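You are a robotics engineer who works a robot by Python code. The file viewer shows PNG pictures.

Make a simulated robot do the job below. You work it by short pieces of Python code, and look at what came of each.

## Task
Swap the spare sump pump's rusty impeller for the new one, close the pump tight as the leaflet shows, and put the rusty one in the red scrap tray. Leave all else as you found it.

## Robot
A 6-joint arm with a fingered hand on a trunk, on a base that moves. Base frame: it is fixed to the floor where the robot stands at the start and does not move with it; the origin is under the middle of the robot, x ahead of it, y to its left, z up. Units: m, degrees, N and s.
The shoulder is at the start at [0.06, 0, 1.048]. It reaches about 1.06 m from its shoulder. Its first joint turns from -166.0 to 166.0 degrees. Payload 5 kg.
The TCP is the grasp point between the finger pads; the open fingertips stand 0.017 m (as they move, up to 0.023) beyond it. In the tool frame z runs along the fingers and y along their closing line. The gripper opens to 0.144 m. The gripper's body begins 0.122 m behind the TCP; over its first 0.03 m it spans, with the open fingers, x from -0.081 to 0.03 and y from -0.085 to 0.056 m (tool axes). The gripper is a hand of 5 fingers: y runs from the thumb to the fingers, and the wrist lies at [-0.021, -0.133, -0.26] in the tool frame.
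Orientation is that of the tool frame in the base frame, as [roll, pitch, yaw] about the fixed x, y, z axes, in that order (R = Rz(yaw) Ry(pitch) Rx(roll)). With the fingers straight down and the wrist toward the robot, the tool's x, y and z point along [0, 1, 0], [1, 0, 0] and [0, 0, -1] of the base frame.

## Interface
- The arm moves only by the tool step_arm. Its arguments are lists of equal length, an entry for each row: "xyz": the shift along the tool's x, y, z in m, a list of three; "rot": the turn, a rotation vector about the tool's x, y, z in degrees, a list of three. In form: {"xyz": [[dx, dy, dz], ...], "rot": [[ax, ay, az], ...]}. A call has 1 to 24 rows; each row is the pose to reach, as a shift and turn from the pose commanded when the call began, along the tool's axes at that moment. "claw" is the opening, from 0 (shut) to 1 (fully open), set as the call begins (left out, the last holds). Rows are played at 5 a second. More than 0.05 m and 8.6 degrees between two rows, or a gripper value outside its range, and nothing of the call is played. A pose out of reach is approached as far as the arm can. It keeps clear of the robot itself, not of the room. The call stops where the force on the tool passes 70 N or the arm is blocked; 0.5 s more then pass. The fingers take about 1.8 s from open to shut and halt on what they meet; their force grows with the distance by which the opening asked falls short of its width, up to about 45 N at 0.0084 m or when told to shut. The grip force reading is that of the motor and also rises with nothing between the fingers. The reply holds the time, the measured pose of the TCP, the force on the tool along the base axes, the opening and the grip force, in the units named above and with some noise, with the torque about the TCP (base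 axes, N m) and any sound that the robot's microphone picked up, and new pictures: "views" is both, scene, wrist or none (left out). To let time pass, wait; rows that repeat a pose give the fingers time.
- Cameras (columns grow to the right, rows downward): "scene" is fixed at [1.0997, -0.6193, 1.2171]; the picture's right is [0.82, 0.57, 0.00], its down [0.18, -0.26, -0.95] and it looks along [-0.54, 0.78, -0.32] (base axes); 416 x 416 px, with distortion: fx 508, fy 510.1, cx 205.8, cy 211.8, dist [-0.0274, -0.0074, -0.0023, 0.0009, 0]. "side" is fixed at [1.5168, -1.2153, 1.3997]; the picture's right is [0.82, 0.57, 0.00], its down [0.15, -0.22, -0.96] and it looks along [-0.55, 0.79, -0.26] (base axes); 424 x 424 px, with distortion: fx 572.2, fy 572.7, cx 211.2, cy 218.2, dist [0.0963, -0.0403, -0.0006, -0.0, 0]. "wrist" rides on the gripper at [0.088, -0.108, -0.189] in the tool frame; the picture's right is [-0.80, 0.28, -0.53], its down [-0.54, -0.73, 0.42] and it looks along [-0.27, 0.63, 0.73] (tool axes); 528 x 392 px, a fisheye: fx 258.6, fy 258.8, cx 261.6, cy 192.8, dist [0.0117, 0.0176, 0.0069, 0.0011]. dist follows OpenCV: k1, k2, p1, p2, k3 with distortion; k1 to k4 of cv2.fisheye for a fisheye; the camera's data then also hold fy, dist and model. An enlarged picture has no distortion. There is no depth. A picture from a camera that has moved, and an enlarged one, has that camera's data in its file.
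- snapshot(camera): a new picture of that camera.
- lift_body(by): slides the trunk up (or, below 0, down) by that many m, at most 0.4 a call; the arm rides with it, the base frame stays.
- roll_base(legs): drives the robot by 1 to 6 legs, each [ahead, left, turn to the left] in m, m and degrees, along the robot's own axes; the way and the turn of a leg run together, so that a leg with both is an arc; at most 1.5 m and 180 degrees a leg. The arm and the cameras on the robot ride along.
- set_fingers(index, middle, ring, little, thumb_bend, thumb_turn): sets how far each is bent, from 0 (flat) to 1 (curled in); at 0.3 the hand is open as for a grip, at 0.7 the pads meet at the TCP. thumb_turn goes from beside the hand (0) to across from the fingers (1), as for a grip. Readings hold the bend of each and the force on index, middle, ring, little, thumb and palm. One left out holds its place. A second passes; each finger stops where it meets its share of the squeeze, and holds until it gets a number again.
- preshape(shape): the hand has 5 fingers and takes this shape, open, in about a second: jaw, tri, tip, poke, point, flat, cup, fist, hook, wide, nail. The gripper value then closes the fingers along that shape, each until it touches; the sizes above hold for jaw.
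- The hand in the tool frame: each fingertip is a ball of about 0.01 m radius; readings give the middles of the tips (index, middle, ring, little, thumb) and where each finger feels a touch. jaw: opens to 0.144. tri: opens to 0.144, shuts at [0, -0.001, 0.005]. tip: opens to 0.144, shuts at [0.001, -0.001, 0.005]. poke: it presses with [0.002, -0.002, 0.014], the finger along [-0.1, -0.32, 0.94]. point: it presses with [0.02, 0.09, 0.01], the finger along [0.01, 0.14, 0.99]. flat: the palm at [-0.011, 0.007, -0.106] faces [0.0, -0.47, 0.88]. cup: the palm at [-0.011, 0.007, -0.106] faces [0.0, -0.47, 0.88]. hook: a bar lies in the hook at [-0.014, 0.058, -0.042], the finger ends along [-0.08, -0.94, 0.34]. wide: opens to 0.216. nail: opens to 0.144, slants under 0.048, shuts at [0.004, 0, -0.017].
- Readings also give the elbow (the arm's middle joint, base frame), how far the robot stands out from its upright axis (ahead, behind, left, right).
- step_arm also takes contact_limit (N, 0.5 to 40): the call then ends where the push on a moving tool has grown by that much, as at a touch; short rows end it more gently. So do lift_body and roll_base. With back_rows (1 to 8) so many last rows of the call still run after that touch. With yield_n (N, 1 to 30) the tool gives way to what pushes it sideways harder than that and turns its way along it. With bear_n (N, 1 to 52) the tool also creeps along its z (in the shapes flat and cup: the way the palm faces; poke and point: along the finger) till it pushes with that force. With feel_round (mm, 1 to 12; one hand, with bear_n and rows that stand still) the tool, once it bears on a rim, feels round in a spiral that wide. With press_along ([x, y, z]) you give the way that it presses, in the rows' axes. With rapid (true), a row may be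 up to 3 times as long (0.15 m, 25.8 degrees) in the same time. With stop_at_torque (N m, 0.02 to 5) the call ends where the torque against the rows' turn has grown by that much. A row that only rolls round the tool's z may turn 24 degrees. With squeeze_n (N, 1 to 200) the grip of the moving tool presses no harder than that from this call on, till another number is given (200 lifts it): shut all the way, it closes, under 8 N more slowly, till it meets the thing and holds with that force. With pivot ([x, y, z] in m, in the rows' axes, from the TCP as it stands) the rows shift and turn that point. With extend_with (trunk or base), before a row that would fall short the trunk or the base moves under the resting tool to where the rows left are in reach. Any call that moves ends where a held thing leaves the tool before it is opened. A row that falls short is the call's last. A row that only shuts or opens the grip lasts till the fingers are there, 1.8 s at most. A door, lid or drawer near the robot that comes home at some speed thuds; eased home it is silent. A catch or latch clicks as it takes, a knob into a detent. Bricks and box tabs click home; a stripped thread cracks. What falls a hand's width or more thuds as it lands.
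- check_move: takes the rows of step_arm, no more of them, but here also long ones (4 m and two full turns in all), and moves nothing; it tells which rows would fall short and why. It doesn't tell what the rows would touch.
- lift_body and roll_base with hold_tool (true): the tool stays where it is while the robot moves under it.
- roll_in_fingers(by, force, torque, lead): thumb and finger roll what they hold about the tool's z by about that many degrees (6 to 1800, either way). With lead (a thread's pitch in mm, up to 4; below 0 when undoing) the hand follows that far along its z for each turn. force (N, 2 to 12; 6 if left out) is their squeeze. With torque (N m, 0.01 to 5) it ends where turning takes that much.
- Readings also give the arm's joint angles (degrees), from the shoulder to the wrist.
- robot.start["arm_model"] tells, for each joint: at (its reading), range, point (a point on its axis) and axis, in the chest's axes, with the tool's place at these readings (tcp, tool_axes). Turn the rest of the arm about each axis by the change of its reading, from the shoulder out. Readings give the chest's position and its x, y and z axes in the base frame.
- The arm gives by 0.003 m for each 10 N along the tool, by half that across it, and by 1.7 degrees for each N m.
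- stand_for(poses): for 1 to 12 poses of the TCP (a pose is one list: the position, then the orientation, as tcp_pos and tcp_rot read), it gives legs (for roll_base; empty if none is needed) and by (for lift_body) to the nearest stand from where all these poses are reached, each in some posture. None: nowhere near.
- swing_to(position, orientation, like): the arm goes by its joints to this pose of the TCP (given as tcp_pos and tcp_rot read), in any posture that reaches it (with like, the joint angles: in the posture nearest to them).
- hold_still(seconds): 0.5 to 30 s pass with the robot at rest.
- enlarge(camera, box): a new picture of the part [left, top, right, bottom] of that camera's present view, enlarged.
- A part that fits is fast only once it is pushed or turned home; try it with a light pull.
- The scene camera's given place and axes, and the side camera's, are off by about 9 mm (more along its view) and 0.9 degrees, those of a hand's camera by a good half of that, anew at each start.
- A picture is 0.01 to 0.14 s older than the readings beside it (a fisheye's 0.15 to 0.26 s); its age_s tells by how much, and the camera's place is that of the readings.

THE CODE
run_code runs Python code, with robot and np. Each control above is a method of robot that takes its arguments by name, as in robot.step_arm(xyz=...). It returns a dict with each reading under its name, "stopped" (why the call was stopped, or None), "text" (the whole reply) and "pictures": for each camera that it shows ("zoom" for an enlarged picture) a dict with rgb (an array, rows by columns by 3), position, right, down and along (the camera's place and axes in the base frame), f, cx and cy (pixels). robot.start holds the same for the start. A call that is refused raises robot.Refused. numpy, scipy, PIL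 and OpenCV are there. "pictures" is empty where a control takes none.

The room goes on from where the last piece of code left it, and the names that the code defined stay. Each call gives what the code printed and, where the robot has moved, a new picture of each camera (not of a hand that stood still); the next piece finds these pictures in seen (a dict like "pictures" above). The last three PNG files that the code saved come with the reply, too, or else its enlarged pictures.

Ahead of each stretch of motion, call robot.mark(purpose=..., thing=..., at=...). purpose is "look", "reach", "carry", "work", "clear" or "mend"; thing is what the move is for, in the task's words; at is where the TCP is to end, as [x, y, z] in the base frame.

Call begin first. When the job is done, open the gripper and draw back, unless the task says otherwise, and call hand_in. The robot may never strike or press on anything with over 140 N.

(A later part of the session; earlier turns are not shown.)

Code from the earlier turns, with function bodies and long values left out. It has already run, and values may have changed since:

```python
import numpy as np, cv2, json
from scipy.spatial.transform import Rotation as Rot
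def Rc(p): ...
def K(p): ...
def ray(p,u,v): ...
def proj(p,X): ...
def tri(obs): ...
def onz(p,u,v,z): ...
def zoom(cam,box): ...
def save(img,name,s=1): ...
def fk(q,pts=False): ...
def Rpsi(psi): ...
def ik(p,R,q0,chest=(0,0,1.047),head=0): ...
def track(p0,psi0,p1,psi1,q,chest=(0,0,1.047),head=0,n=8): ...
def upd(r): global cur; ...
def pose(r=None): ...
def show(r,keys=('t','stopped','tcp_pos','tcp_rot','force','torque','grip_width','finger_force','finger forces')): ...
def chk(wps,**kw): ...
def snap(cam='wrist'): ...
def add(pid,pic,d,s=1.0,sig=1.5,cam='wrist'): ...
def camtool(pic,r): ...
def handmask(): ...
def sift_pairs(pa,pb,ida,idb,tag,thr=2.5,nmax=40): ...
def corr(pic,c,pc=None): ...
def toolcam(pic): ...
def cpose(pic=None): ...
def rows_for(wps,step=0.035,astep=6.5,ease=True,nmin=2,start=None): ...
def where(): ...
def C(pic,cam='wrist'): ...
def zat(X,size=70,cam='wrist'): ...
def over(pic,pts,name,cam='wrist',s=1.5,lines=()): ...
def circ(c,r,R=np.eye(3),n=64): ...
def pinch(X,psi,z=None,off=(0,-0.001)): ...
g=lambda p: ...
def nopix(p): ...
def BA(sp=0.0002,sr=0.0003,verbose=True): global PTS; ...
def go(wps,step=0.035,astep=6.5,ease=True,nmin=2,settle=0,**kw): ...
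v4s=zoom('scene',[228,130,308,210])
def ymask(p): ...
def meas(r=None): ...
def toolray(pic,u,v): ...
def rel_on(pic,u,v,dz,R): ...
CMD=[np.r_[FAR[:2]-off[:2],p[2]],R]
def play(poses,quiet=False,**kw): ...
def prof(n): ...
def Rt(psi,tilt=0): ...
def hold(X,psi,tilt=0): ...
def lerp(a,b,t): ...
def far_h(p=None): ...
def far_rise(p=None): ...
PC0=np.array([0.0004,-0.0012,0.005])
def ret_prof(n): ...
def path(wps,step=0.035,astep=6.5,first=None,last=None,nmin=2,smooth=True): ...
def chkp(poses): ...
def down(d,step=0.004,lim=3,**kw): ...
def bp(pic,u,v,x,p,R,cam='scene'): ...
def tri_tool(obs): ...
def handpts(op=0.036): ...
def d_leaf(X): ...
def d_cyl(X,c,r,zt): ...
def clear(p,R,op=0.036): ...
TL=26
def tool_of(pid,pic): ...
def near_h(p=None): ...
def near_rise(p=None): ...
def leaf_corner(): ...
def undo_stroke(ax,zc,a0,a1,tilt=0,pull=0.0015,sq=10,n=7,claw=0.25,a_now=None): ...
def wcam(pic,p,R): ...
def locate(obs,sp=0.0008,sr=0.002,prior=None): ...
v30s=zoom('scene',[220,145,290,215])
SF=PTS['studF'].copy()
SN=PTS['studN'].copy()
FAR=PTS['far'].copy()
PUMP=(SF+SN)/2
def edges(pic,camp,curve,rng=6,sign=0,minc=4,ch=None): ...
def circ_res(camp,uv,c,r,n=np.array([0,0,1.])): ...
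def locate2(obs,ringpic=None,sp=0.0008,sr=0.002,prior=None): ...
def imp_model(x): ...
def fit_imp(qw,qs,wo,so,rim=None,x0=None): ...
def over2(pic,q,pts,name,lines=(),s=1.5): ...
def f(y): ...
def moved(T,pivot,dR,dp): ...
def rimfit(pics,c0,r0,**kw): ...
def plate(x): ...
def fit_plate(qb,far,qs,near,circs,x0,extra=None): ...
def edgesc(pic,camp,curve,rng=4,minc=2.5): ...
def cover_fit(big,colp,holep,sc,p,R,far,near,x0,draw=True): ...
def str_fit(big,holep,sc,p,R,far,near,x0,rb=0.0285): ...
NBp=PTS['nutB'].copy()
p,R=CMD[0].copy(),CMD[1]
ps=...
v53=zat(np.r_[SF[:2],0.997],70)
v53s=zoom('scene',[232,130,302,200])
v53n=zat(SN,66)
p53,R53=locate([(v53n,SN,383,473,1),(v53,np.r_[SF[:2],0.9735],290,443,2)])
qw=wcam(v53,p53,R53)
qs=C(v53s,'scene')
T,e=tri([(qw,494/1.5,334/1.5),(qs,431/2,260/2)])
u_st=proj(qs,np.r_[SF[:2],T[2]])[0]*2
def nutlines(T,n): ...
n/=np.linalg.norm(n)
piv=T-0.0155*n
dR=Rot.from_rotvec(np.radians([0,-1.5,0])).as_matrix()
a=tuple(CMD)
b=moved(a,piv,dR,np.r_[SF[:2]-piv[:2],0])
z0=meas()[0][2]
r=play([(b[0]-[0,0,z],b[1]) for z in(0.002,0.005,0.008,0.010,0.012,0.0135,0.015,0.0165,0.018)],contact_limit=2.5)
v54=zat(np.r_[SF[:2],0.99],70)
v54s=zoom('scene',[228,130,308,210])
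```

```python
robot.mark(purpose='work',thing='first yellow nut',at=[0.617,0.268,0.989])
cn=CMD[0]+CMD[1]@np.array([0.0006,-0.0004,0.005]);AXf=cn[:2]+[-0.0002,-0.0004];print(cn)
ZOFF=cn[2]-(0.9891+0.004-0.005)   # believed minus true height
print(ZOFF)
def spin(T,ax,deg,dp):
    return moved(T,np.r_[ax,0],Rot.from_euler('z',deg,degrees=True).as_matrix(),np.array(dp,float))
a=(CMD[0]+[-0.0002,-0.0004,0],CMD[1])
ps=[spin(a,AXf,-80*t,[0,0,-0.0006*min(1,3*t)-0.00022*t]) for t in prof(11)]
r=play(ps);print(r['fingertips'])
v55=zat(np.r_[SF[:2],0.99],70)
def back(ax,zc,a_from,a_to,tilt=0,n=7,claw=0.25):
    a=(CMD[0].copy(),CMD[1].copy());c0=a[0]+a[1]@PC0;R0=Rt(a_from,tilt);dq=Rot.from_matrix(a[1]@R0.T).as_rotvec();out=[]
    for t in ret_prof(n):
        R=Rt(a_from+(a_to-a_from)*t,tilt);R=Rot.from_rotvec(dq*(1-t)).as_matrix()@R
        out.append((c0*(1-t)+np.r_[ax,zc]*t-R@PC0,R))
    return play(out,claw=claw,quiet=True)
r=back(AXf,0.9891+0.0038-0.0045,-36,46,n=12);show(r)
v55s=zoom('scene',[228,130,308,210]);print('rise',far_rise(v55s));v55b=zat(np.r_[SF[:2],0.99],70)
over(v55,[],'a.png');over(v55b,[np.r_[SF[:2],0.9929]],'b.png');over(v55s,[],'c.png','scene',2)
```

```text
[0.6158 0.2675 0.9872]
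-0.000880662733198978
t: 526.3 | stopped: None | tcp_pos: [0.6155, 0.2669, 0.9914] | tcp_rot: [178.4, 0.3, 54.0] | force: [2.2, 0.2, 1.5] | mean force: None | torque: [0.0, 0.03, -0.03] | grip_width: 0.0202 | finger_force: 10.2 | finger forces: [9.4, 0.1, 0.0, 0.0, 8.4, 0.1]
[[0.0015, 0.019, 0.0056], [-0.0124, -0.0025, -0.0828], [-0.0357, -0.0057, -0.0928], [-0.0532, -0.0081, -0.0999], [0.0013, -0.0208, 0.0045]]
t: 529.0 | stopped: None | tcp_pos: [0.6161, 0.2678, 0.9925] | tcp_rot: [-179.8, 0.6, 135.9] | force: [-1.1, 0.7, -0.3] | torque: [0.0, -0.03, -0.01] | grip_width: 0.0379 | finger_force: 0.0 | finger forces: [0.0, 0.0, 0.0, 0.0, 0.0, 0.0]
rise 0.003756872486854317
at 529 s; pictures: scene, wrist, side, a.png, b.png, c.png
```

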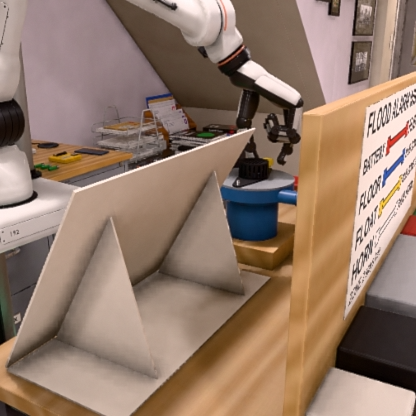

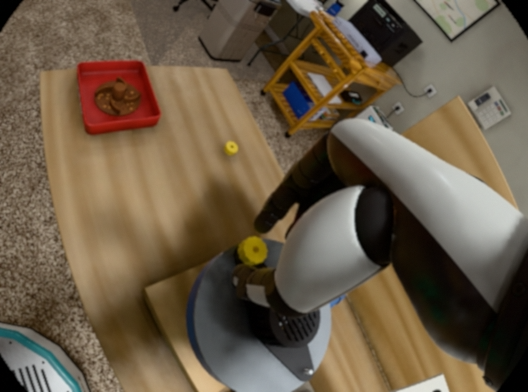

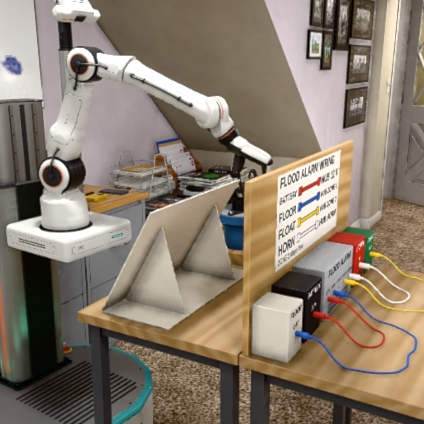

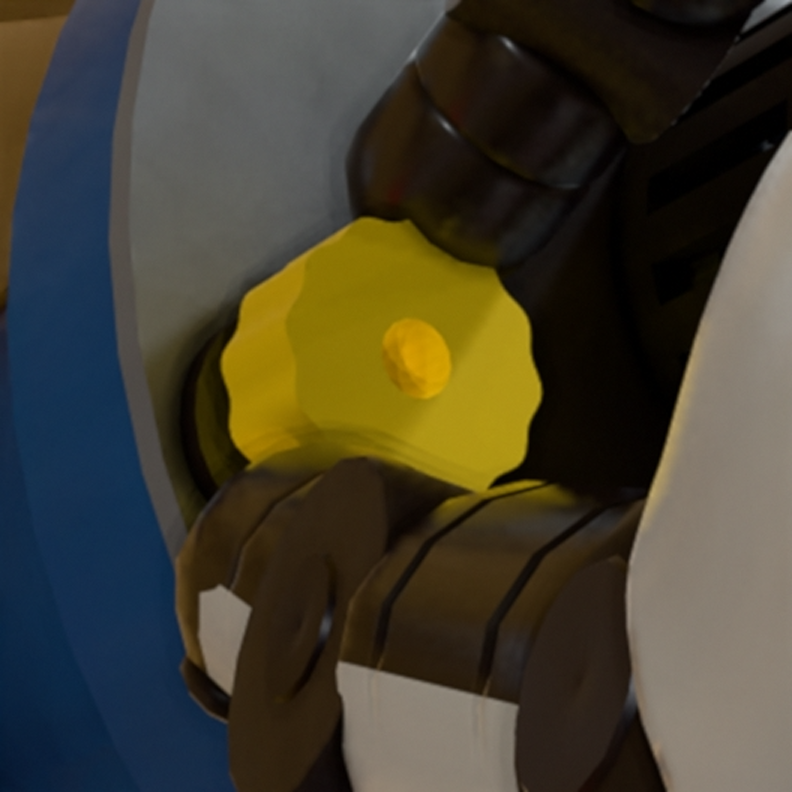

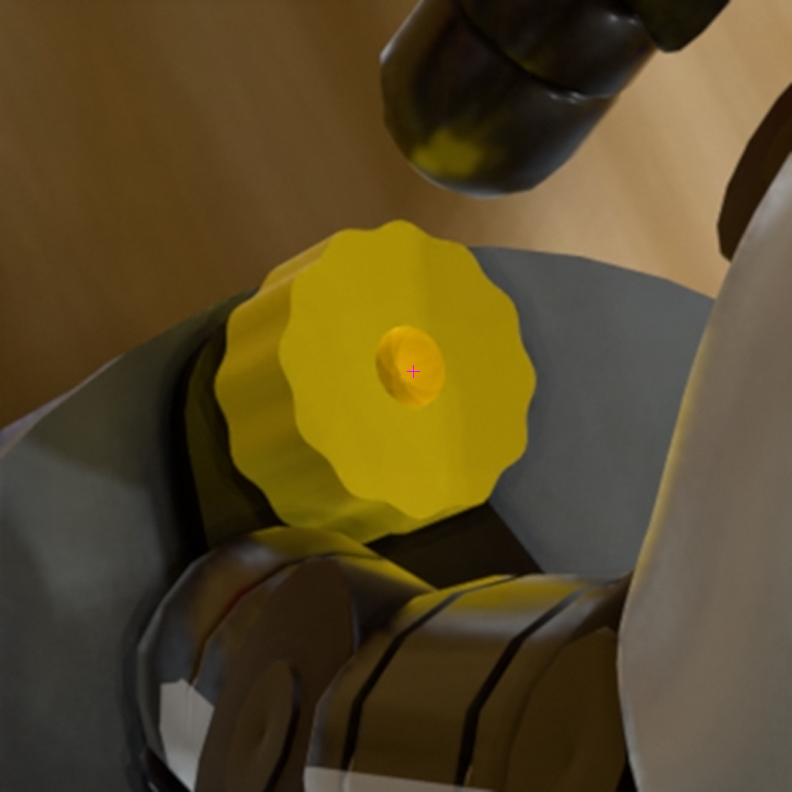

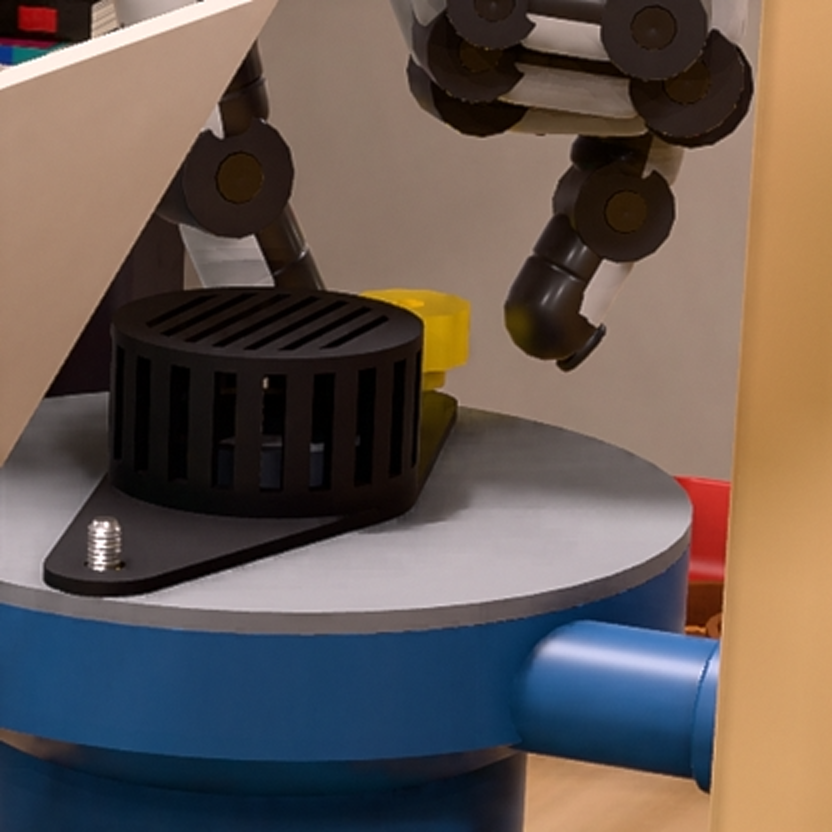

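```python
def do_stroke(ax,zc,a0,a1,tilt=0,sq=10,n=7,push=0.0005):
    r=play([tuple(CMD)],claw=0,squeeze_n=sq,quiet=True)
    if r['finger_force']<0.6*sq: r=play([tuple(CMD)],quiet=True)
    tp=np.array(r['fingertips']);g=r['grip_width'];ff=r['finger_force']
    if r['stopped']: show(r);return r
    dz=(a1-a0)/360*0.001-push
    r=play([hold([*ax,zc+t*dz],a0+(a1-a0)*t,tilt) for t in prof(n)],quiet=True)
    print(r['t'],r['stopped'],'grip',g,ff,'mid',((tp[0]+tp[4])/2).round(4),'F',r['force'],'Tz',r['torque'][2],r['tcp_pos'],end=' ')
    return r
rise=far_rise(v55s);zc=0.9891+0.0038-0.0045
for k in range(20):
    r=do_stroke(AXf,zc,46,-36)
    if r['stopped']: break
    zc=0.9891+rise-0.00023-0.0045
    r2=back(AXf,zc,-36,46,n=8,claw=0.24)
    nr=far_rise();print('rise',round(nr*1000,2));d=nr-rise;rise=nr
    if rise<0.0005 or r['torque'][2]>0.1 or np.linalg.norm(r['force'])>9 or r2['stopped']: break
v56s=zoom('scene',[228,130,308,210]);v56=zat(np.r_[SF[:2],0.99],70)
over(v56,[FAR],'a.png');over(v56s,[],'c.png','scene',2)
```

```text
532.8 None grip 0.0192 10.0 mid [ 0.0006 -0.0025  0.0048] F [2.1, -1.1, 0.6] Tz 0.04 [0.6165, 0.2668, 0.9931] rise 3.57
539.1 None grip 0.0243 10.1 mid [ 0.0004 -0.0024  0.0048] F [-0.1, -2.0, 0.1] Tz 0.06 [0.6173, 0.2673, 0.9938] rise 3.38
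545.4 None grip 0.0241 10.1 mid [ 0.0004 -0.0017  0.0046] F [1.3, -0.7, -0.5] Tz 0.05 [0.6174, 0.2669, 0.9917] rise 3.13
551.3 None grip 0.0202 9.8 mid [ 0.     -0.0021  0.0048] F [-2.2, -0.2, 0.4] Tz 0.02 [0.6174, 0.266, 0.9935] rise 2.96
557.5 None grip 0.0184 10.0 mid [ 0.0006 -0.0026  0.0054] F [1.1, -0.8, 0.0] Tz 0.06 [0.6169, 0.266, 0.9918] rise 2.7
563.9 None grip 0.0217 10.1 mid [ 0.0008 -0.0008  0.0044] F [2.3, -0.2, 1.2] Tz 0.03 [0.6159, 0.267, 0.9921] rise 2.52
569.5 None grip 0.0224 10.2 mid [ 0.0001 -0.0025  0.0048] F [2.9, 1.4, 0.2] Tz 0.05 [0.617, 0.2664, 0.9916] rise 2.32
575.4 None grip 0.0189 10.2 mid [ 0.0009 -0.0008  0.005 ] F [2.8, 1.7, -0.1] Tz 0.03 [0.6167, 0.2681, 0.9921] rise 2.05
581.3 None grip 0.02 10.1 mid [ 0.0008 -0.0021  0.0049] F [1.4, 0.0, 0.6] Tz 0.04 [0.6171, 0.2672, 0.9909] rise 1.79
587.4 None grip 0.0201 9.7 mid [ 0.0002 -0.0027  0.005 ] F [2.2, 1.2, -1.3] Tz 0.01 [0.6163, 0.2673, 0.9909] rise 1.58
593.2 None grip 0.0198 10.3 mid [ 0.0001 -0.0026  0.0048] F [1.3, -1.1, -0.1] Tz 0.02 [0.6175, 0.2661, 0.9906] rise 1.37
599.2 None grip 0.0212 10.0 mid [ 0.0008 -0.0018  0.0053] F [2.0, 0.2, -0.1] Tz 0.03 [0.6166, 0.2648, 0.9902] rise 1.13
605.8 None grip 0.0232 7.3 mid [ 0.0004 -0.0025  0.0042] F [2.0, 0.0, 0.4] Tz 0.04 [0.6168, 0.2671, 0.991] rise 0.98
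611.7 None grip 0.0195 9.8 mid [ 0.0002 -0.0029  0.0044] F [2.6, -1.1, -0.7] Tz 0.01 [0.6174, 0.2666, 0.9907] rise 0.75
618.2 None grip 0.0198 10.1 mid [ 0.0006 -0.0023  0.0048] F [-1.7, -0.5, -0.5] Tz 0.04 [0.6175, 0.2664, 0.9892] rise 0.57
624.0 None grip 0.0175 10.2 mid [ 0.0008 -0.0029  0.005 ] F [1.8, -0.4, 1.1] Tz 0.04 [0.6172, 0.2663, 0.991] rise 0.28
at 626 s; pictures: scene, wrist, side, a.png, c.png
```

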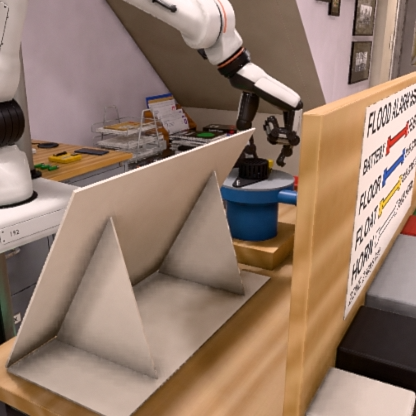

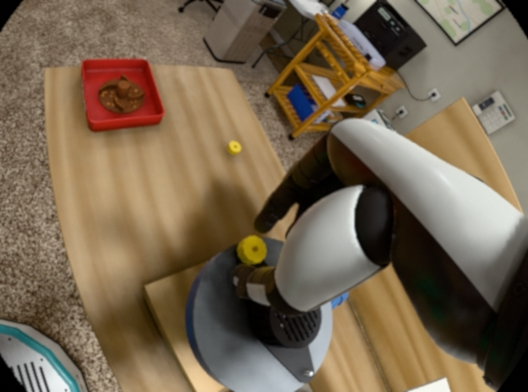

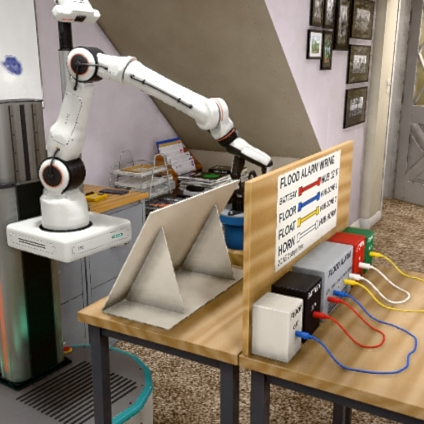

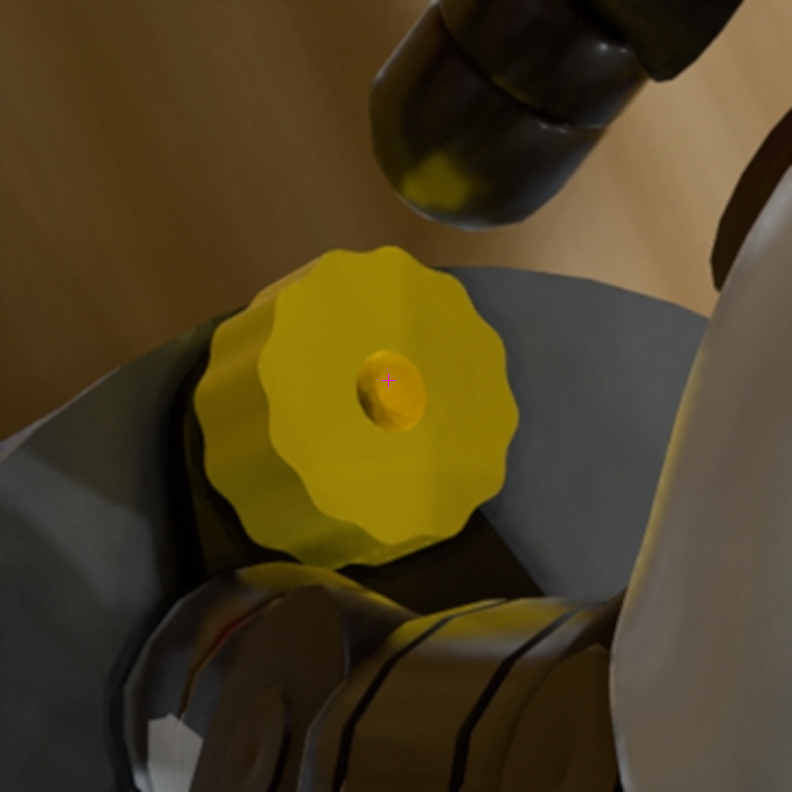

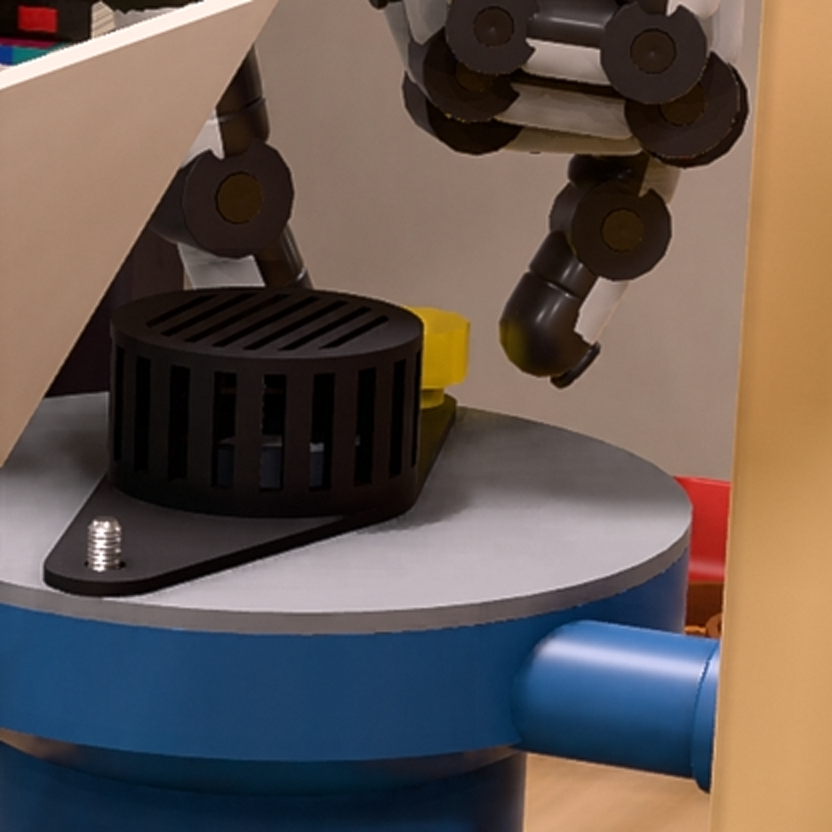

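```python
AXf=AXf+[-0.0006,-0.0006];zc-=0.0012
r=play([hold([*AXf,zc],46)],claw=0,squeeze_n=14,quiet=True)
if r['finger_force']<10: r=play([tuple(CMD)]*2,quiet=True)
show(r);print(r['fingertips'][0],r['fingertips'][4])
r=play([hold([*AXf,zc-0.0005*t],46-82*t) for t in prof(13)],stop_at_torque=0.15);print(r['fingertips'][0],r['fingertips'][4]);where()
v57=zat(np.r_[SF[:2],0.99],70);over(v57,[FAR],'a.png')
```

```text
t: 628.5 | stopped: None | tcp_pos: [0.617, 0.267, 0.989] | tcp_rot: [-179.9, 0.1, 135.8] | force: [2.1, 0.2, 0.7] | torque: [0.01, -0.07, -0.05] | grip_width: 0.0195 | finger_force: 13.6 | finger forces: [12.9, 0.0, 0.0, 0.1, 11.3, 0.0]
[0.0013, 0.0181, 0.0062] [-0.0003, -0.0227, 0.0037]
t: 631.5 | stopped: None | tcp_pos: [0.616, 0.2658, 0.9898] | tcp_rot: [179.8, 0.2, 54.0] | force: [2.7, -1.1, 0.4] | mean force: None | torque: [-0.01, -0.05, 0.03] | grip_width: 0.0188 | finger_force: 13.8 | finger forces: [14.1, 0.0, 0.0, 0.0, 11.7, 0.0]
[0.0013, 0.0181, 0.0062] [0.0002, -0.0215, 0.0052]
cam-pose [0.615  0.2652 0.9901] [179.78   0.14  53.94] psi -36.06
at 632 s; pictures: scene, wrist, side, a.png
```

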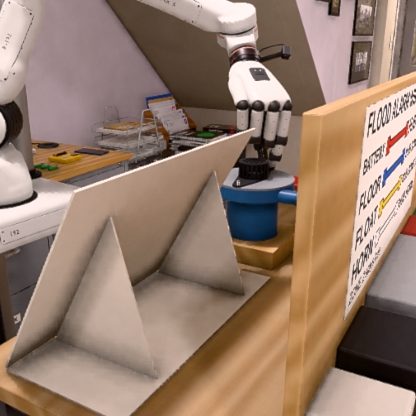

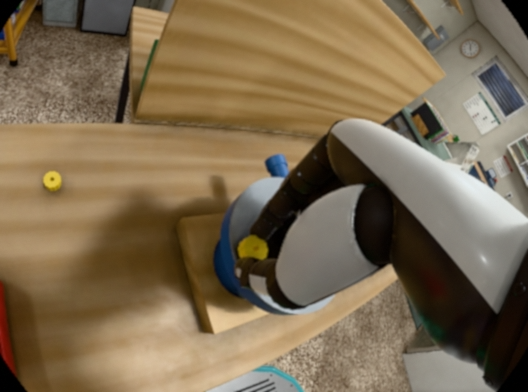

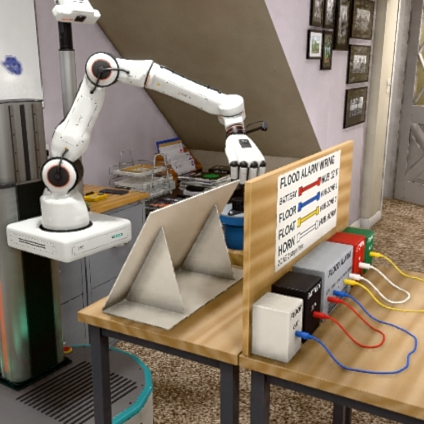

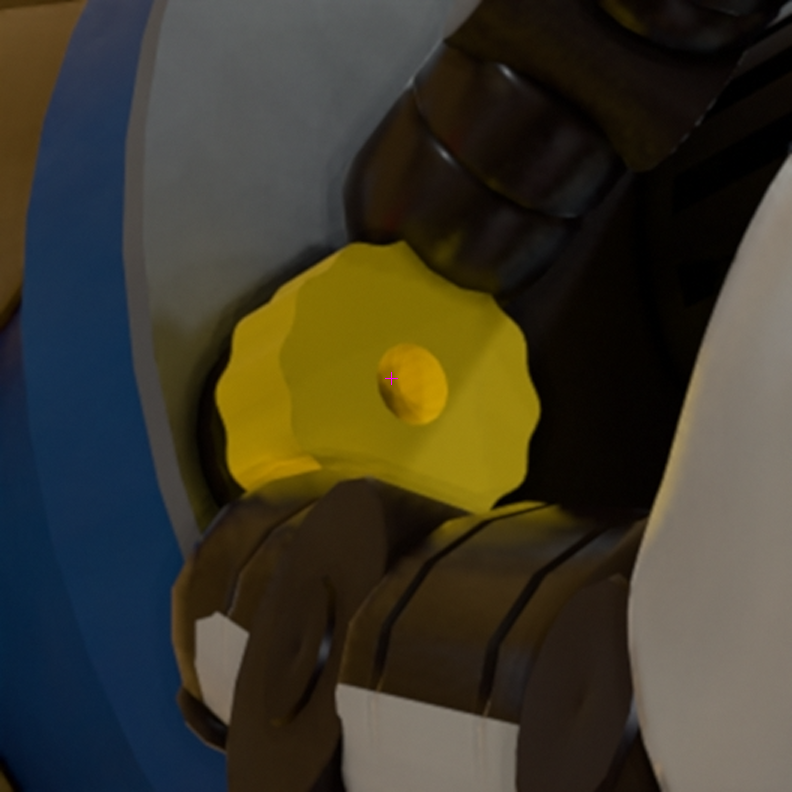

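```python
zc-=0.0003
r=back(AXf,zc,-36,46,n=8,claw=0.24);print('rise',far_rise()*1000)
v58=zat(np.r_[SF[:2],0.99],70)
r=play([tuple(CMD)],claw=0,squeeze_n=14,quiet=True)
if r['finger_force']<10: r=play([tuple(CMD)]*2,quiet=True)
show(r);print(r['fingertips'][0],r['fingertips'][4]);v58g=zat(np.r_[SF[:2],0.99],70)
r=play([hold([*AXf,zc-0.0004*t],46-82*t) for t in prof(15)],stop_at_torque=0.15);print(r['fingertips'][0],r['fingertips'][4]);where();print(r['text'][-300:])
v59=zat(np.r_[SF[:2],0.99],70);over(v58g,[FAR],'b.png');over(v59,[FAR],'a.png')
```

```text
rise 0.07345151562016748
t: 635.3 | stopped: None | tcp_pos: [0.6153, 0.2674, 0.9891] | tcp_rot: [179.9, 0.4, 136.1] | force: [0.6, 1.3, 0.7] | torque: [-0.02, -0.02, 0.04] | grip_width: 0.0173 | finger_force: 13.8 | finger forces: [13.9, 0.0, 0.0, 0.1, 12.6, 0.0]
[0.0012, 0.0183, 0.0061] [0.0005, -0.0218, 0.0047]
t: 638.8 | stopped: None | tcp_pos: [0.6158, 0.2662, 0.9897] | tcp_rot: [179.8, 0.2, 53.8] | force: [1.8, -1.3, -0.7] | mean force: None | torque: [-0.02, -0.04, 0.08] | grip_width: 0.0169 | finger_force: 13.6 | finger forces: [11.8, 0.0, 0.1, 0.0, 9.4, 0.0]
[0.0014, 0.0194, 0.0058] [0.0001, -0.0211, 0.004]
cam-pose [0.6131 0.2638 0.9893] [179.81   0.09  53.85] psi -36.15
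s allow a turn about the tool's z of: [80.0, -50.0]
trunk travel left (down, up): [-0.457, 0.133]
robot x, y, heading: [0.0001, 0.0023, -0.1]
stands out: [0.676, 0.319, 0.43, 0.319]
chest position: [0.0019, 0.0012, 1.0481]
chest axes: [[1.0, 0.0, -0.0012], [0.0, 1.0, -0.0013], [0.0012, 0.0013, 1.0]]
at 639 s; pictures: scene, wrist, side, b.png, a.png
```

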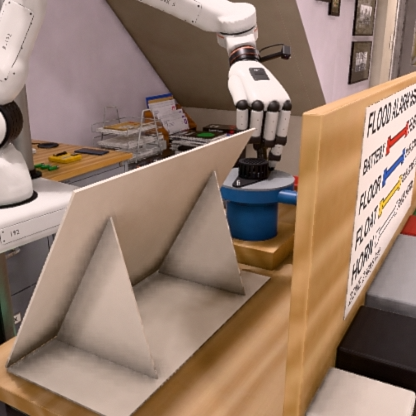

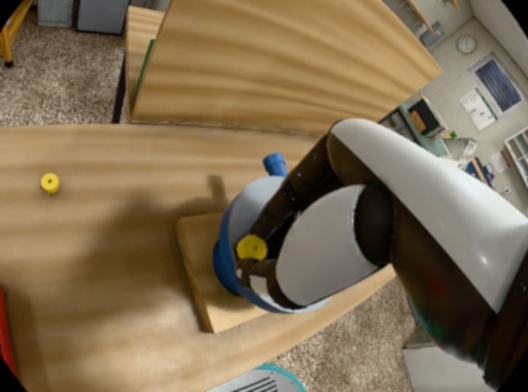

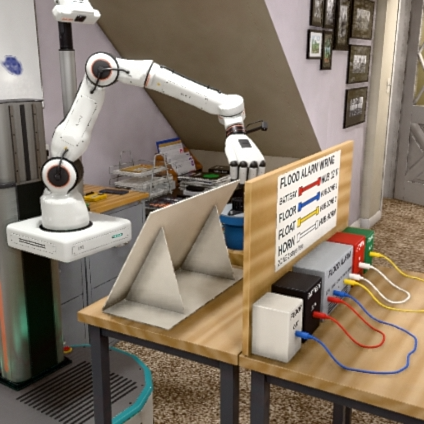

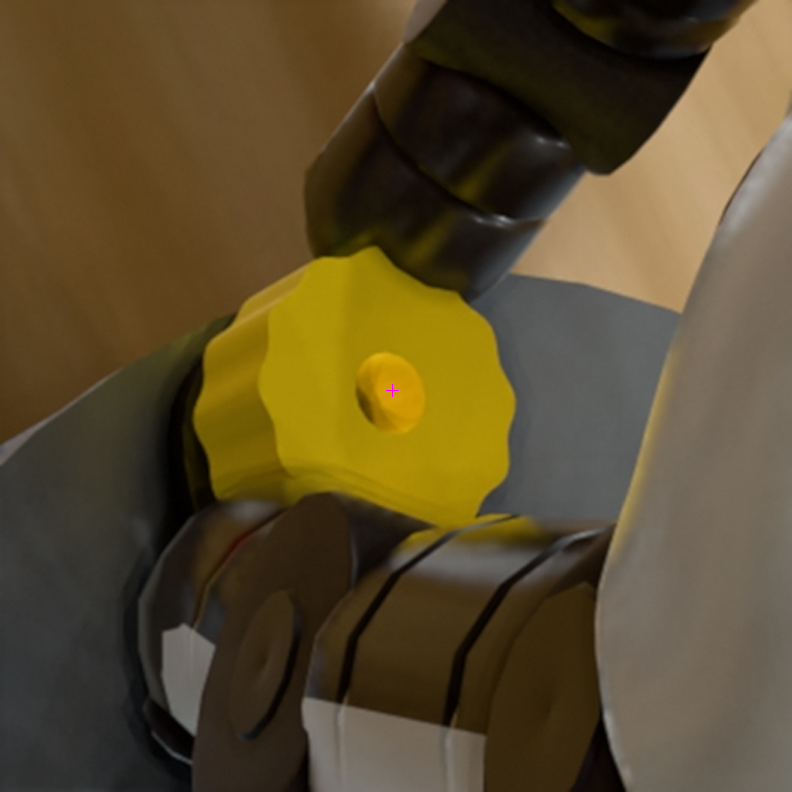

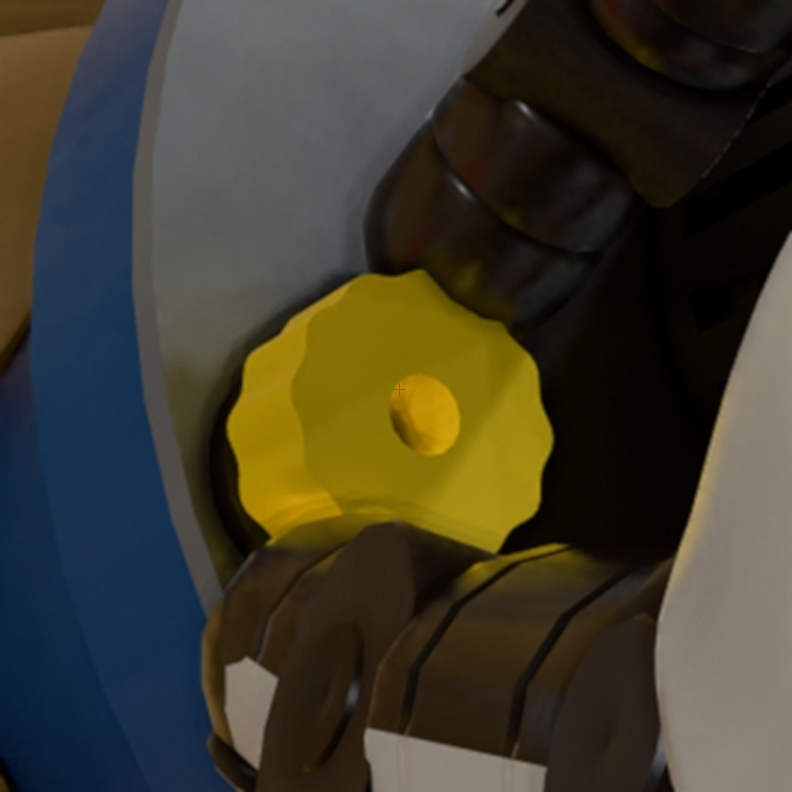

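```python
r=back(AXf,zc,-36,46,n=8,claw=0.24)
Z=[zoom('scene',[228,130,308,210]) for i in range(5)];print('rise',[round(far_rise(z)*1000,3) for z in Z])
v60=zat(np.r_[SF[:2],0.99],70)
a=np.hstack([p['rgb'][140:220,190:250] for p in(v4s,v56s,Z[0])]);save(a,'c.png',6)
over(v58,[],'b.png');over(v60,[],'a.png')
```

```text
rise [np.float64(-0.018), np.float64(-0.013), np.float64(-0.02), np.float64(-0.013), np.float64(-0.001)]
at 641 s; pictures: scene, wrist, side, c.png, b.png, a.png
```

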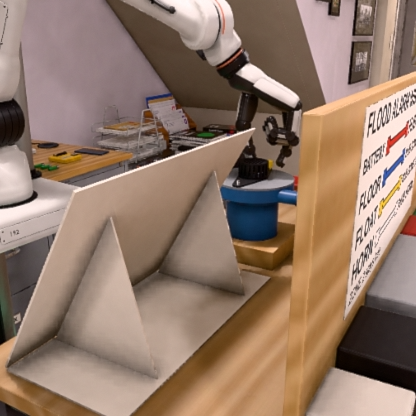

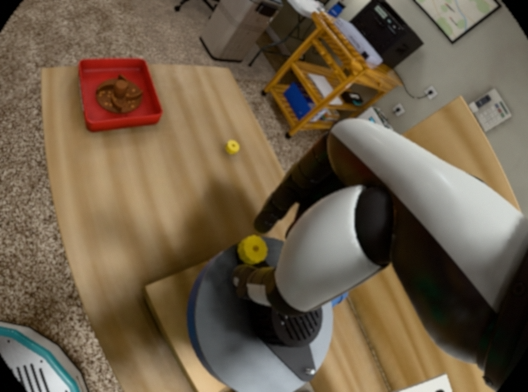

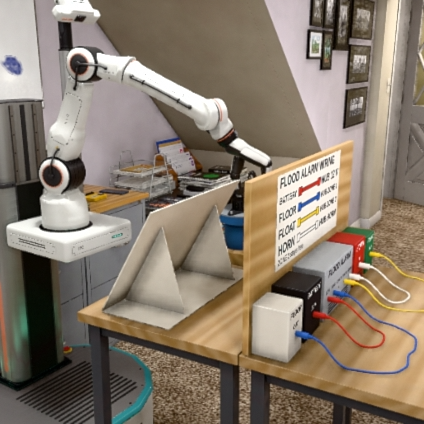

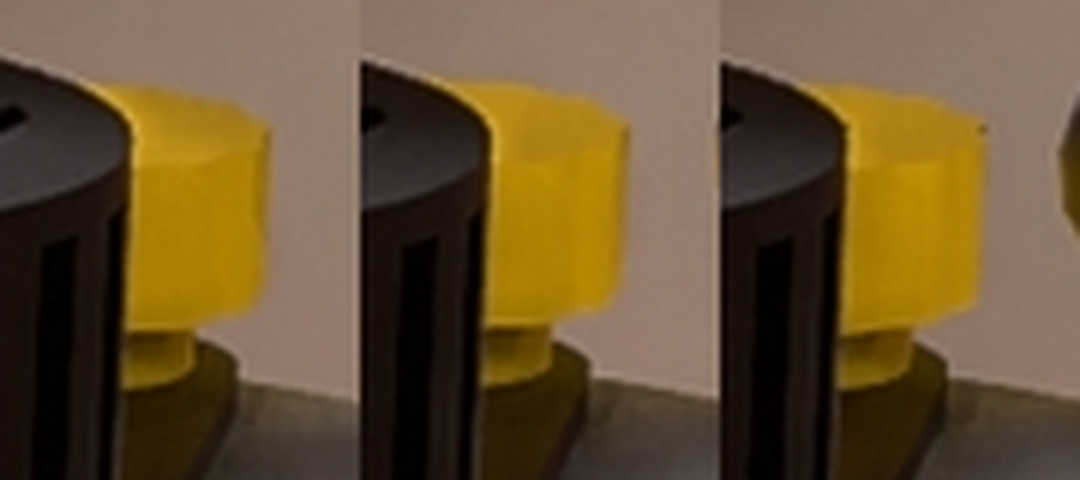

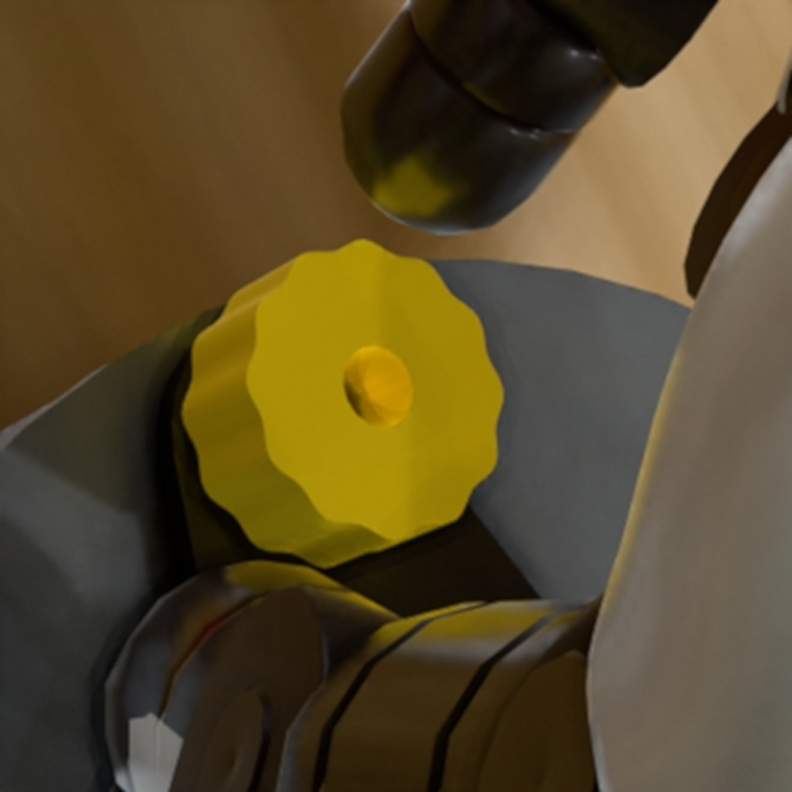

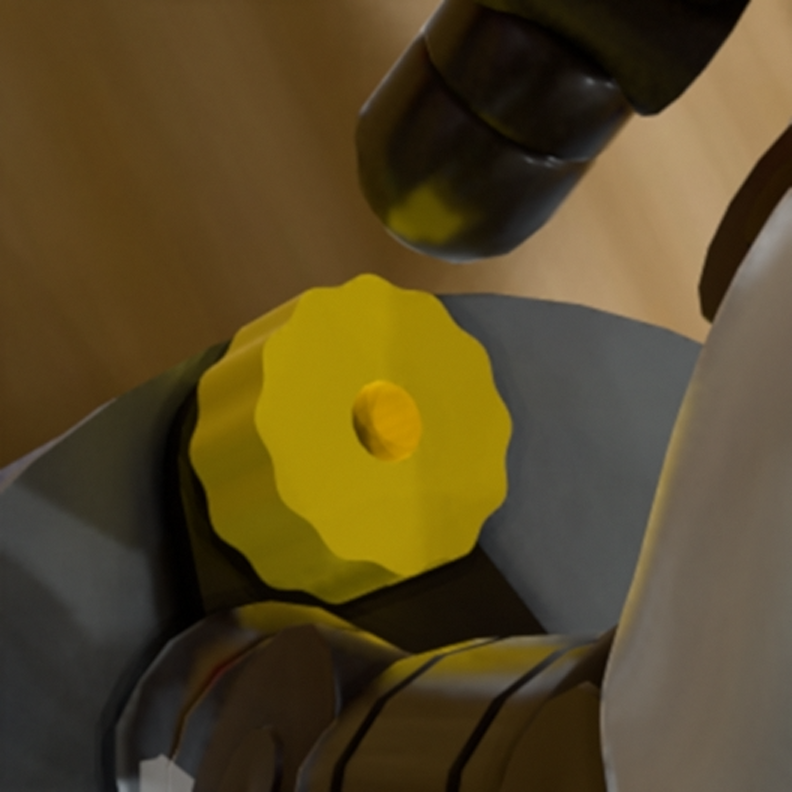

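```python
r=play([tuple(CMD)],claw=0,squeeze_n=24,quiet=True)
for i in range(3):
    if r['finger_force']<19: r=play([tuple(CMD)]*2,quiet=True)
show(r);print(r['fingertips'][0],r['fingertips'][4]);v61g=zat(np.r_[SF[:2],0.99],70)
r=play([hold([*AXf,zc-0.0003*t],46-30*t) for t in np.linspace(0,1,11)[1:]],stop_at_torque=0.17);print(r['fingertips'][0],r['fingertips'][4]);where();print(r['text'][-120:])
v61=zat(np.r_[SF[:2],0.99],70);over(v61g,[FAR],'b.png');over(v61,[FAR],'a.png')
```

```text
t: 642.3 | stopped: None | tcp_pos: [0.6161, 0.2674, 0.9885] | tcp_rot: [-179.9, 0.1, 135.8] | force: [0.0, 1.9, 0.3] | torque: [0.04, -0.03, 0.05] | grip_width: 0.0195 | finger_force: 24.2 | finger forces: [19.1, 0.0, 0.0, 0.1, 18.5, 0.0]
[0.0014, 0.0182, 0.0062] [0.0005, -0.021, 0.0041]
t: 644.8 | stopped: None | tcp_pos: [0.6164, 0.2663, 0.9894] | tcp_rot: [179.8, 0.5, 106.1] | force: [2.3, -0.3, 0.1] | mean force: None | torque: [0.0, -0.07, 0.13] | grip_width: 0.0171 | finger_force: 23.8 | finger forces: [24.1, 0.0, 0.0, 0.0, 22.2, 0.0]
[0.0048, 0.0184, 0.007] [-0.0028, -0.0197, 0.0038]
cam-pose [0.616  0.2658 0.9892] [179.76   0.31 106.17] psi 16.17
chest position: [0.0017, 0.0009, 1.0481]
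chest axes: [[1.0, -0.0001, -0.001], [0.0, 1.0, -0.0011], [0.001, 0.0011, 1.0]]
at 645 s; pictures: scene, wrist, side, b.png, a.png
```

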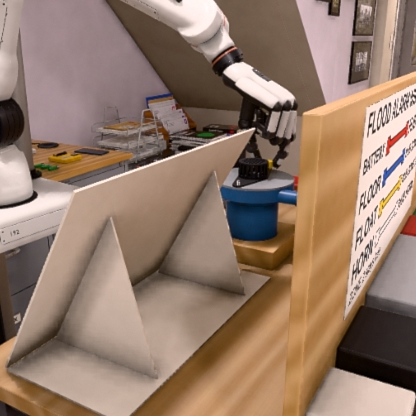

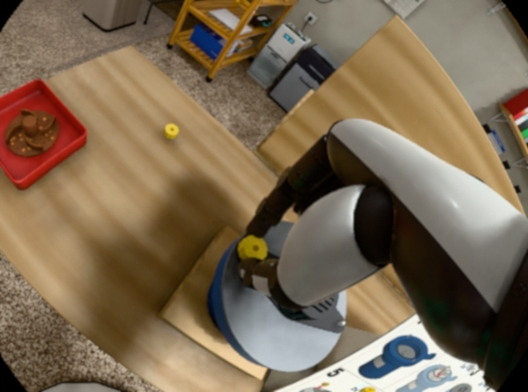

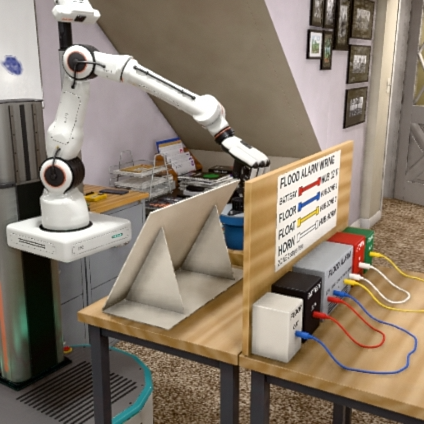

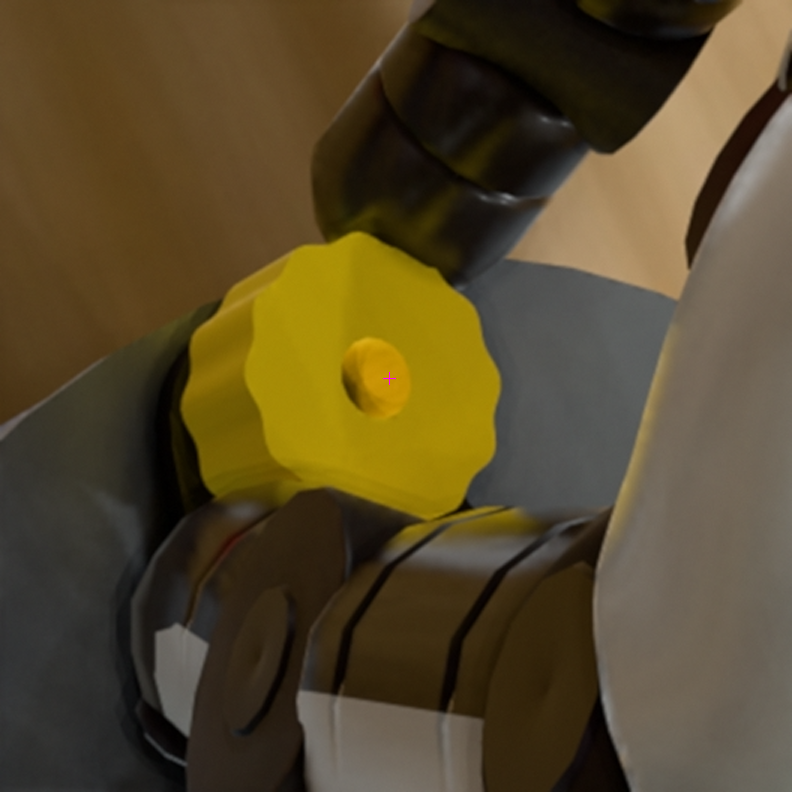

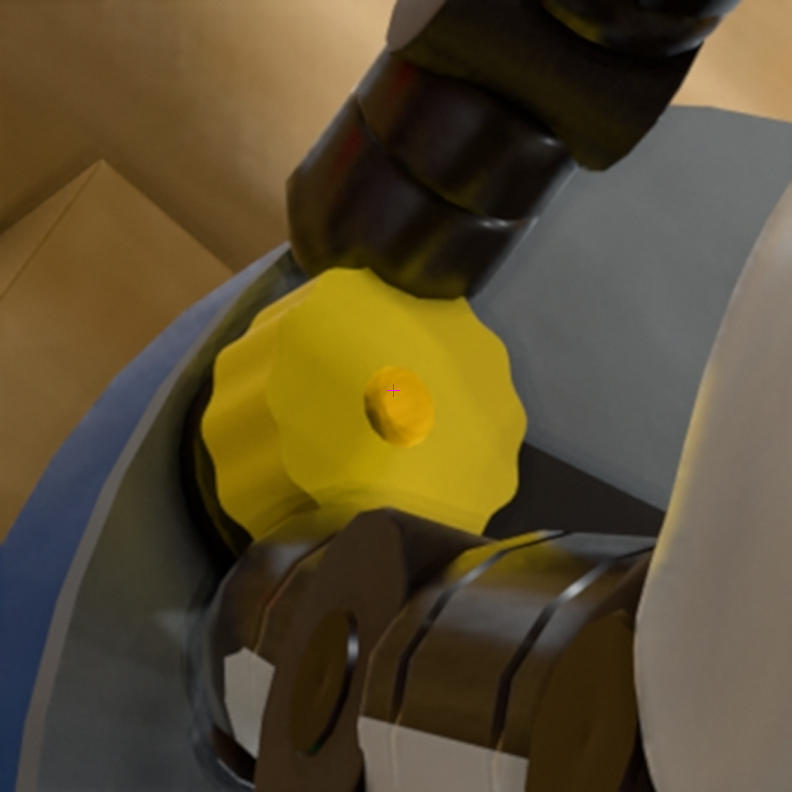

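```python
robot.mark(purpose='clear',thing='first yellow nut',at=[0.617,0.27,1.02])
p,R=CMD[0].copy(),CMD[1]
r=play([(p,R),(p+[0,0,0.003],R),(p+[0,0,0.016],R),(p+[0.001,0.003,0.032],R)],claw=0.26)
print('rise',far_rise()*1000)
robot.mark(purpose='reach',thing='second yellow nut',at=[0.754,0.472,0.839])
ps=path([(np.array([0.66,0.34,1.03]),Rt(24,10)),hold([0.74,0.45,0.93],33,23),hold([*NBp[:2],0.885],34,TL),(*hold([*NBp[:2],0.858],34,TL),0.018)])
chkp(ps)
r=play(ps+[ps[-1]]*3);print(r['fingertips']);where()
v62=zat(NBp,66);v62s=zoom('scene',[220,140,296,216])
over(v62s,[],'c.png','scene',2);over(v62,[NBp],'a.png');print(CMD[0],meas()[0])
```

```text
t: 647.0 | stopped: None | tcp_pos: [0.6186, 0.268, 1.0219] | tcp_rot: [179.9, 0.5, 106.0] | force: [0.3, -0.1, -0.3] | mean force: None | torque: [-0.01, 0.0, 0.0] | grip_width: 0.0385 | finger_force: 0.1 | finger forces: [0.0, 0.0, 0.1, 0.0, 0.0, 0.1]
rise 0.0345074234457183
every row is in reach
t: 650.0 | stopped: None | tcp_pos: [0.7535, 0.4715, 0.8629] | tcp_rot: [-179.8, 26.3, 124.1] | force: [0.2, 0.1, -0.1] | mean force: [-0.06, 0.16, -0.2] | torque: [0.01, -0.02, -0.01] | grip_width: 0.0387 | finger_force: 0.0 | finger forces: [0.1, 0.1, 0.0, 0.0, 0.0, 0.0]
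[[-0.0001, 0.0297, 0.0061], [-0.0114, -0.0045, -0.0665], [-0.036, -0.0102, -0.0793], [-0.0525, -0.0114, -0.0884], [-0.0003, -0.03, 0.0035]]
cam-pose [0.7529 0.472  0.8632] [-179.93   26.17  124.16] psi 34.16
[0.7537 0.4726 0.8627] [0.7532 0.4718 0.863 ]
at 650 s; pictures: scene, wrist, side, c.png, a.png
```

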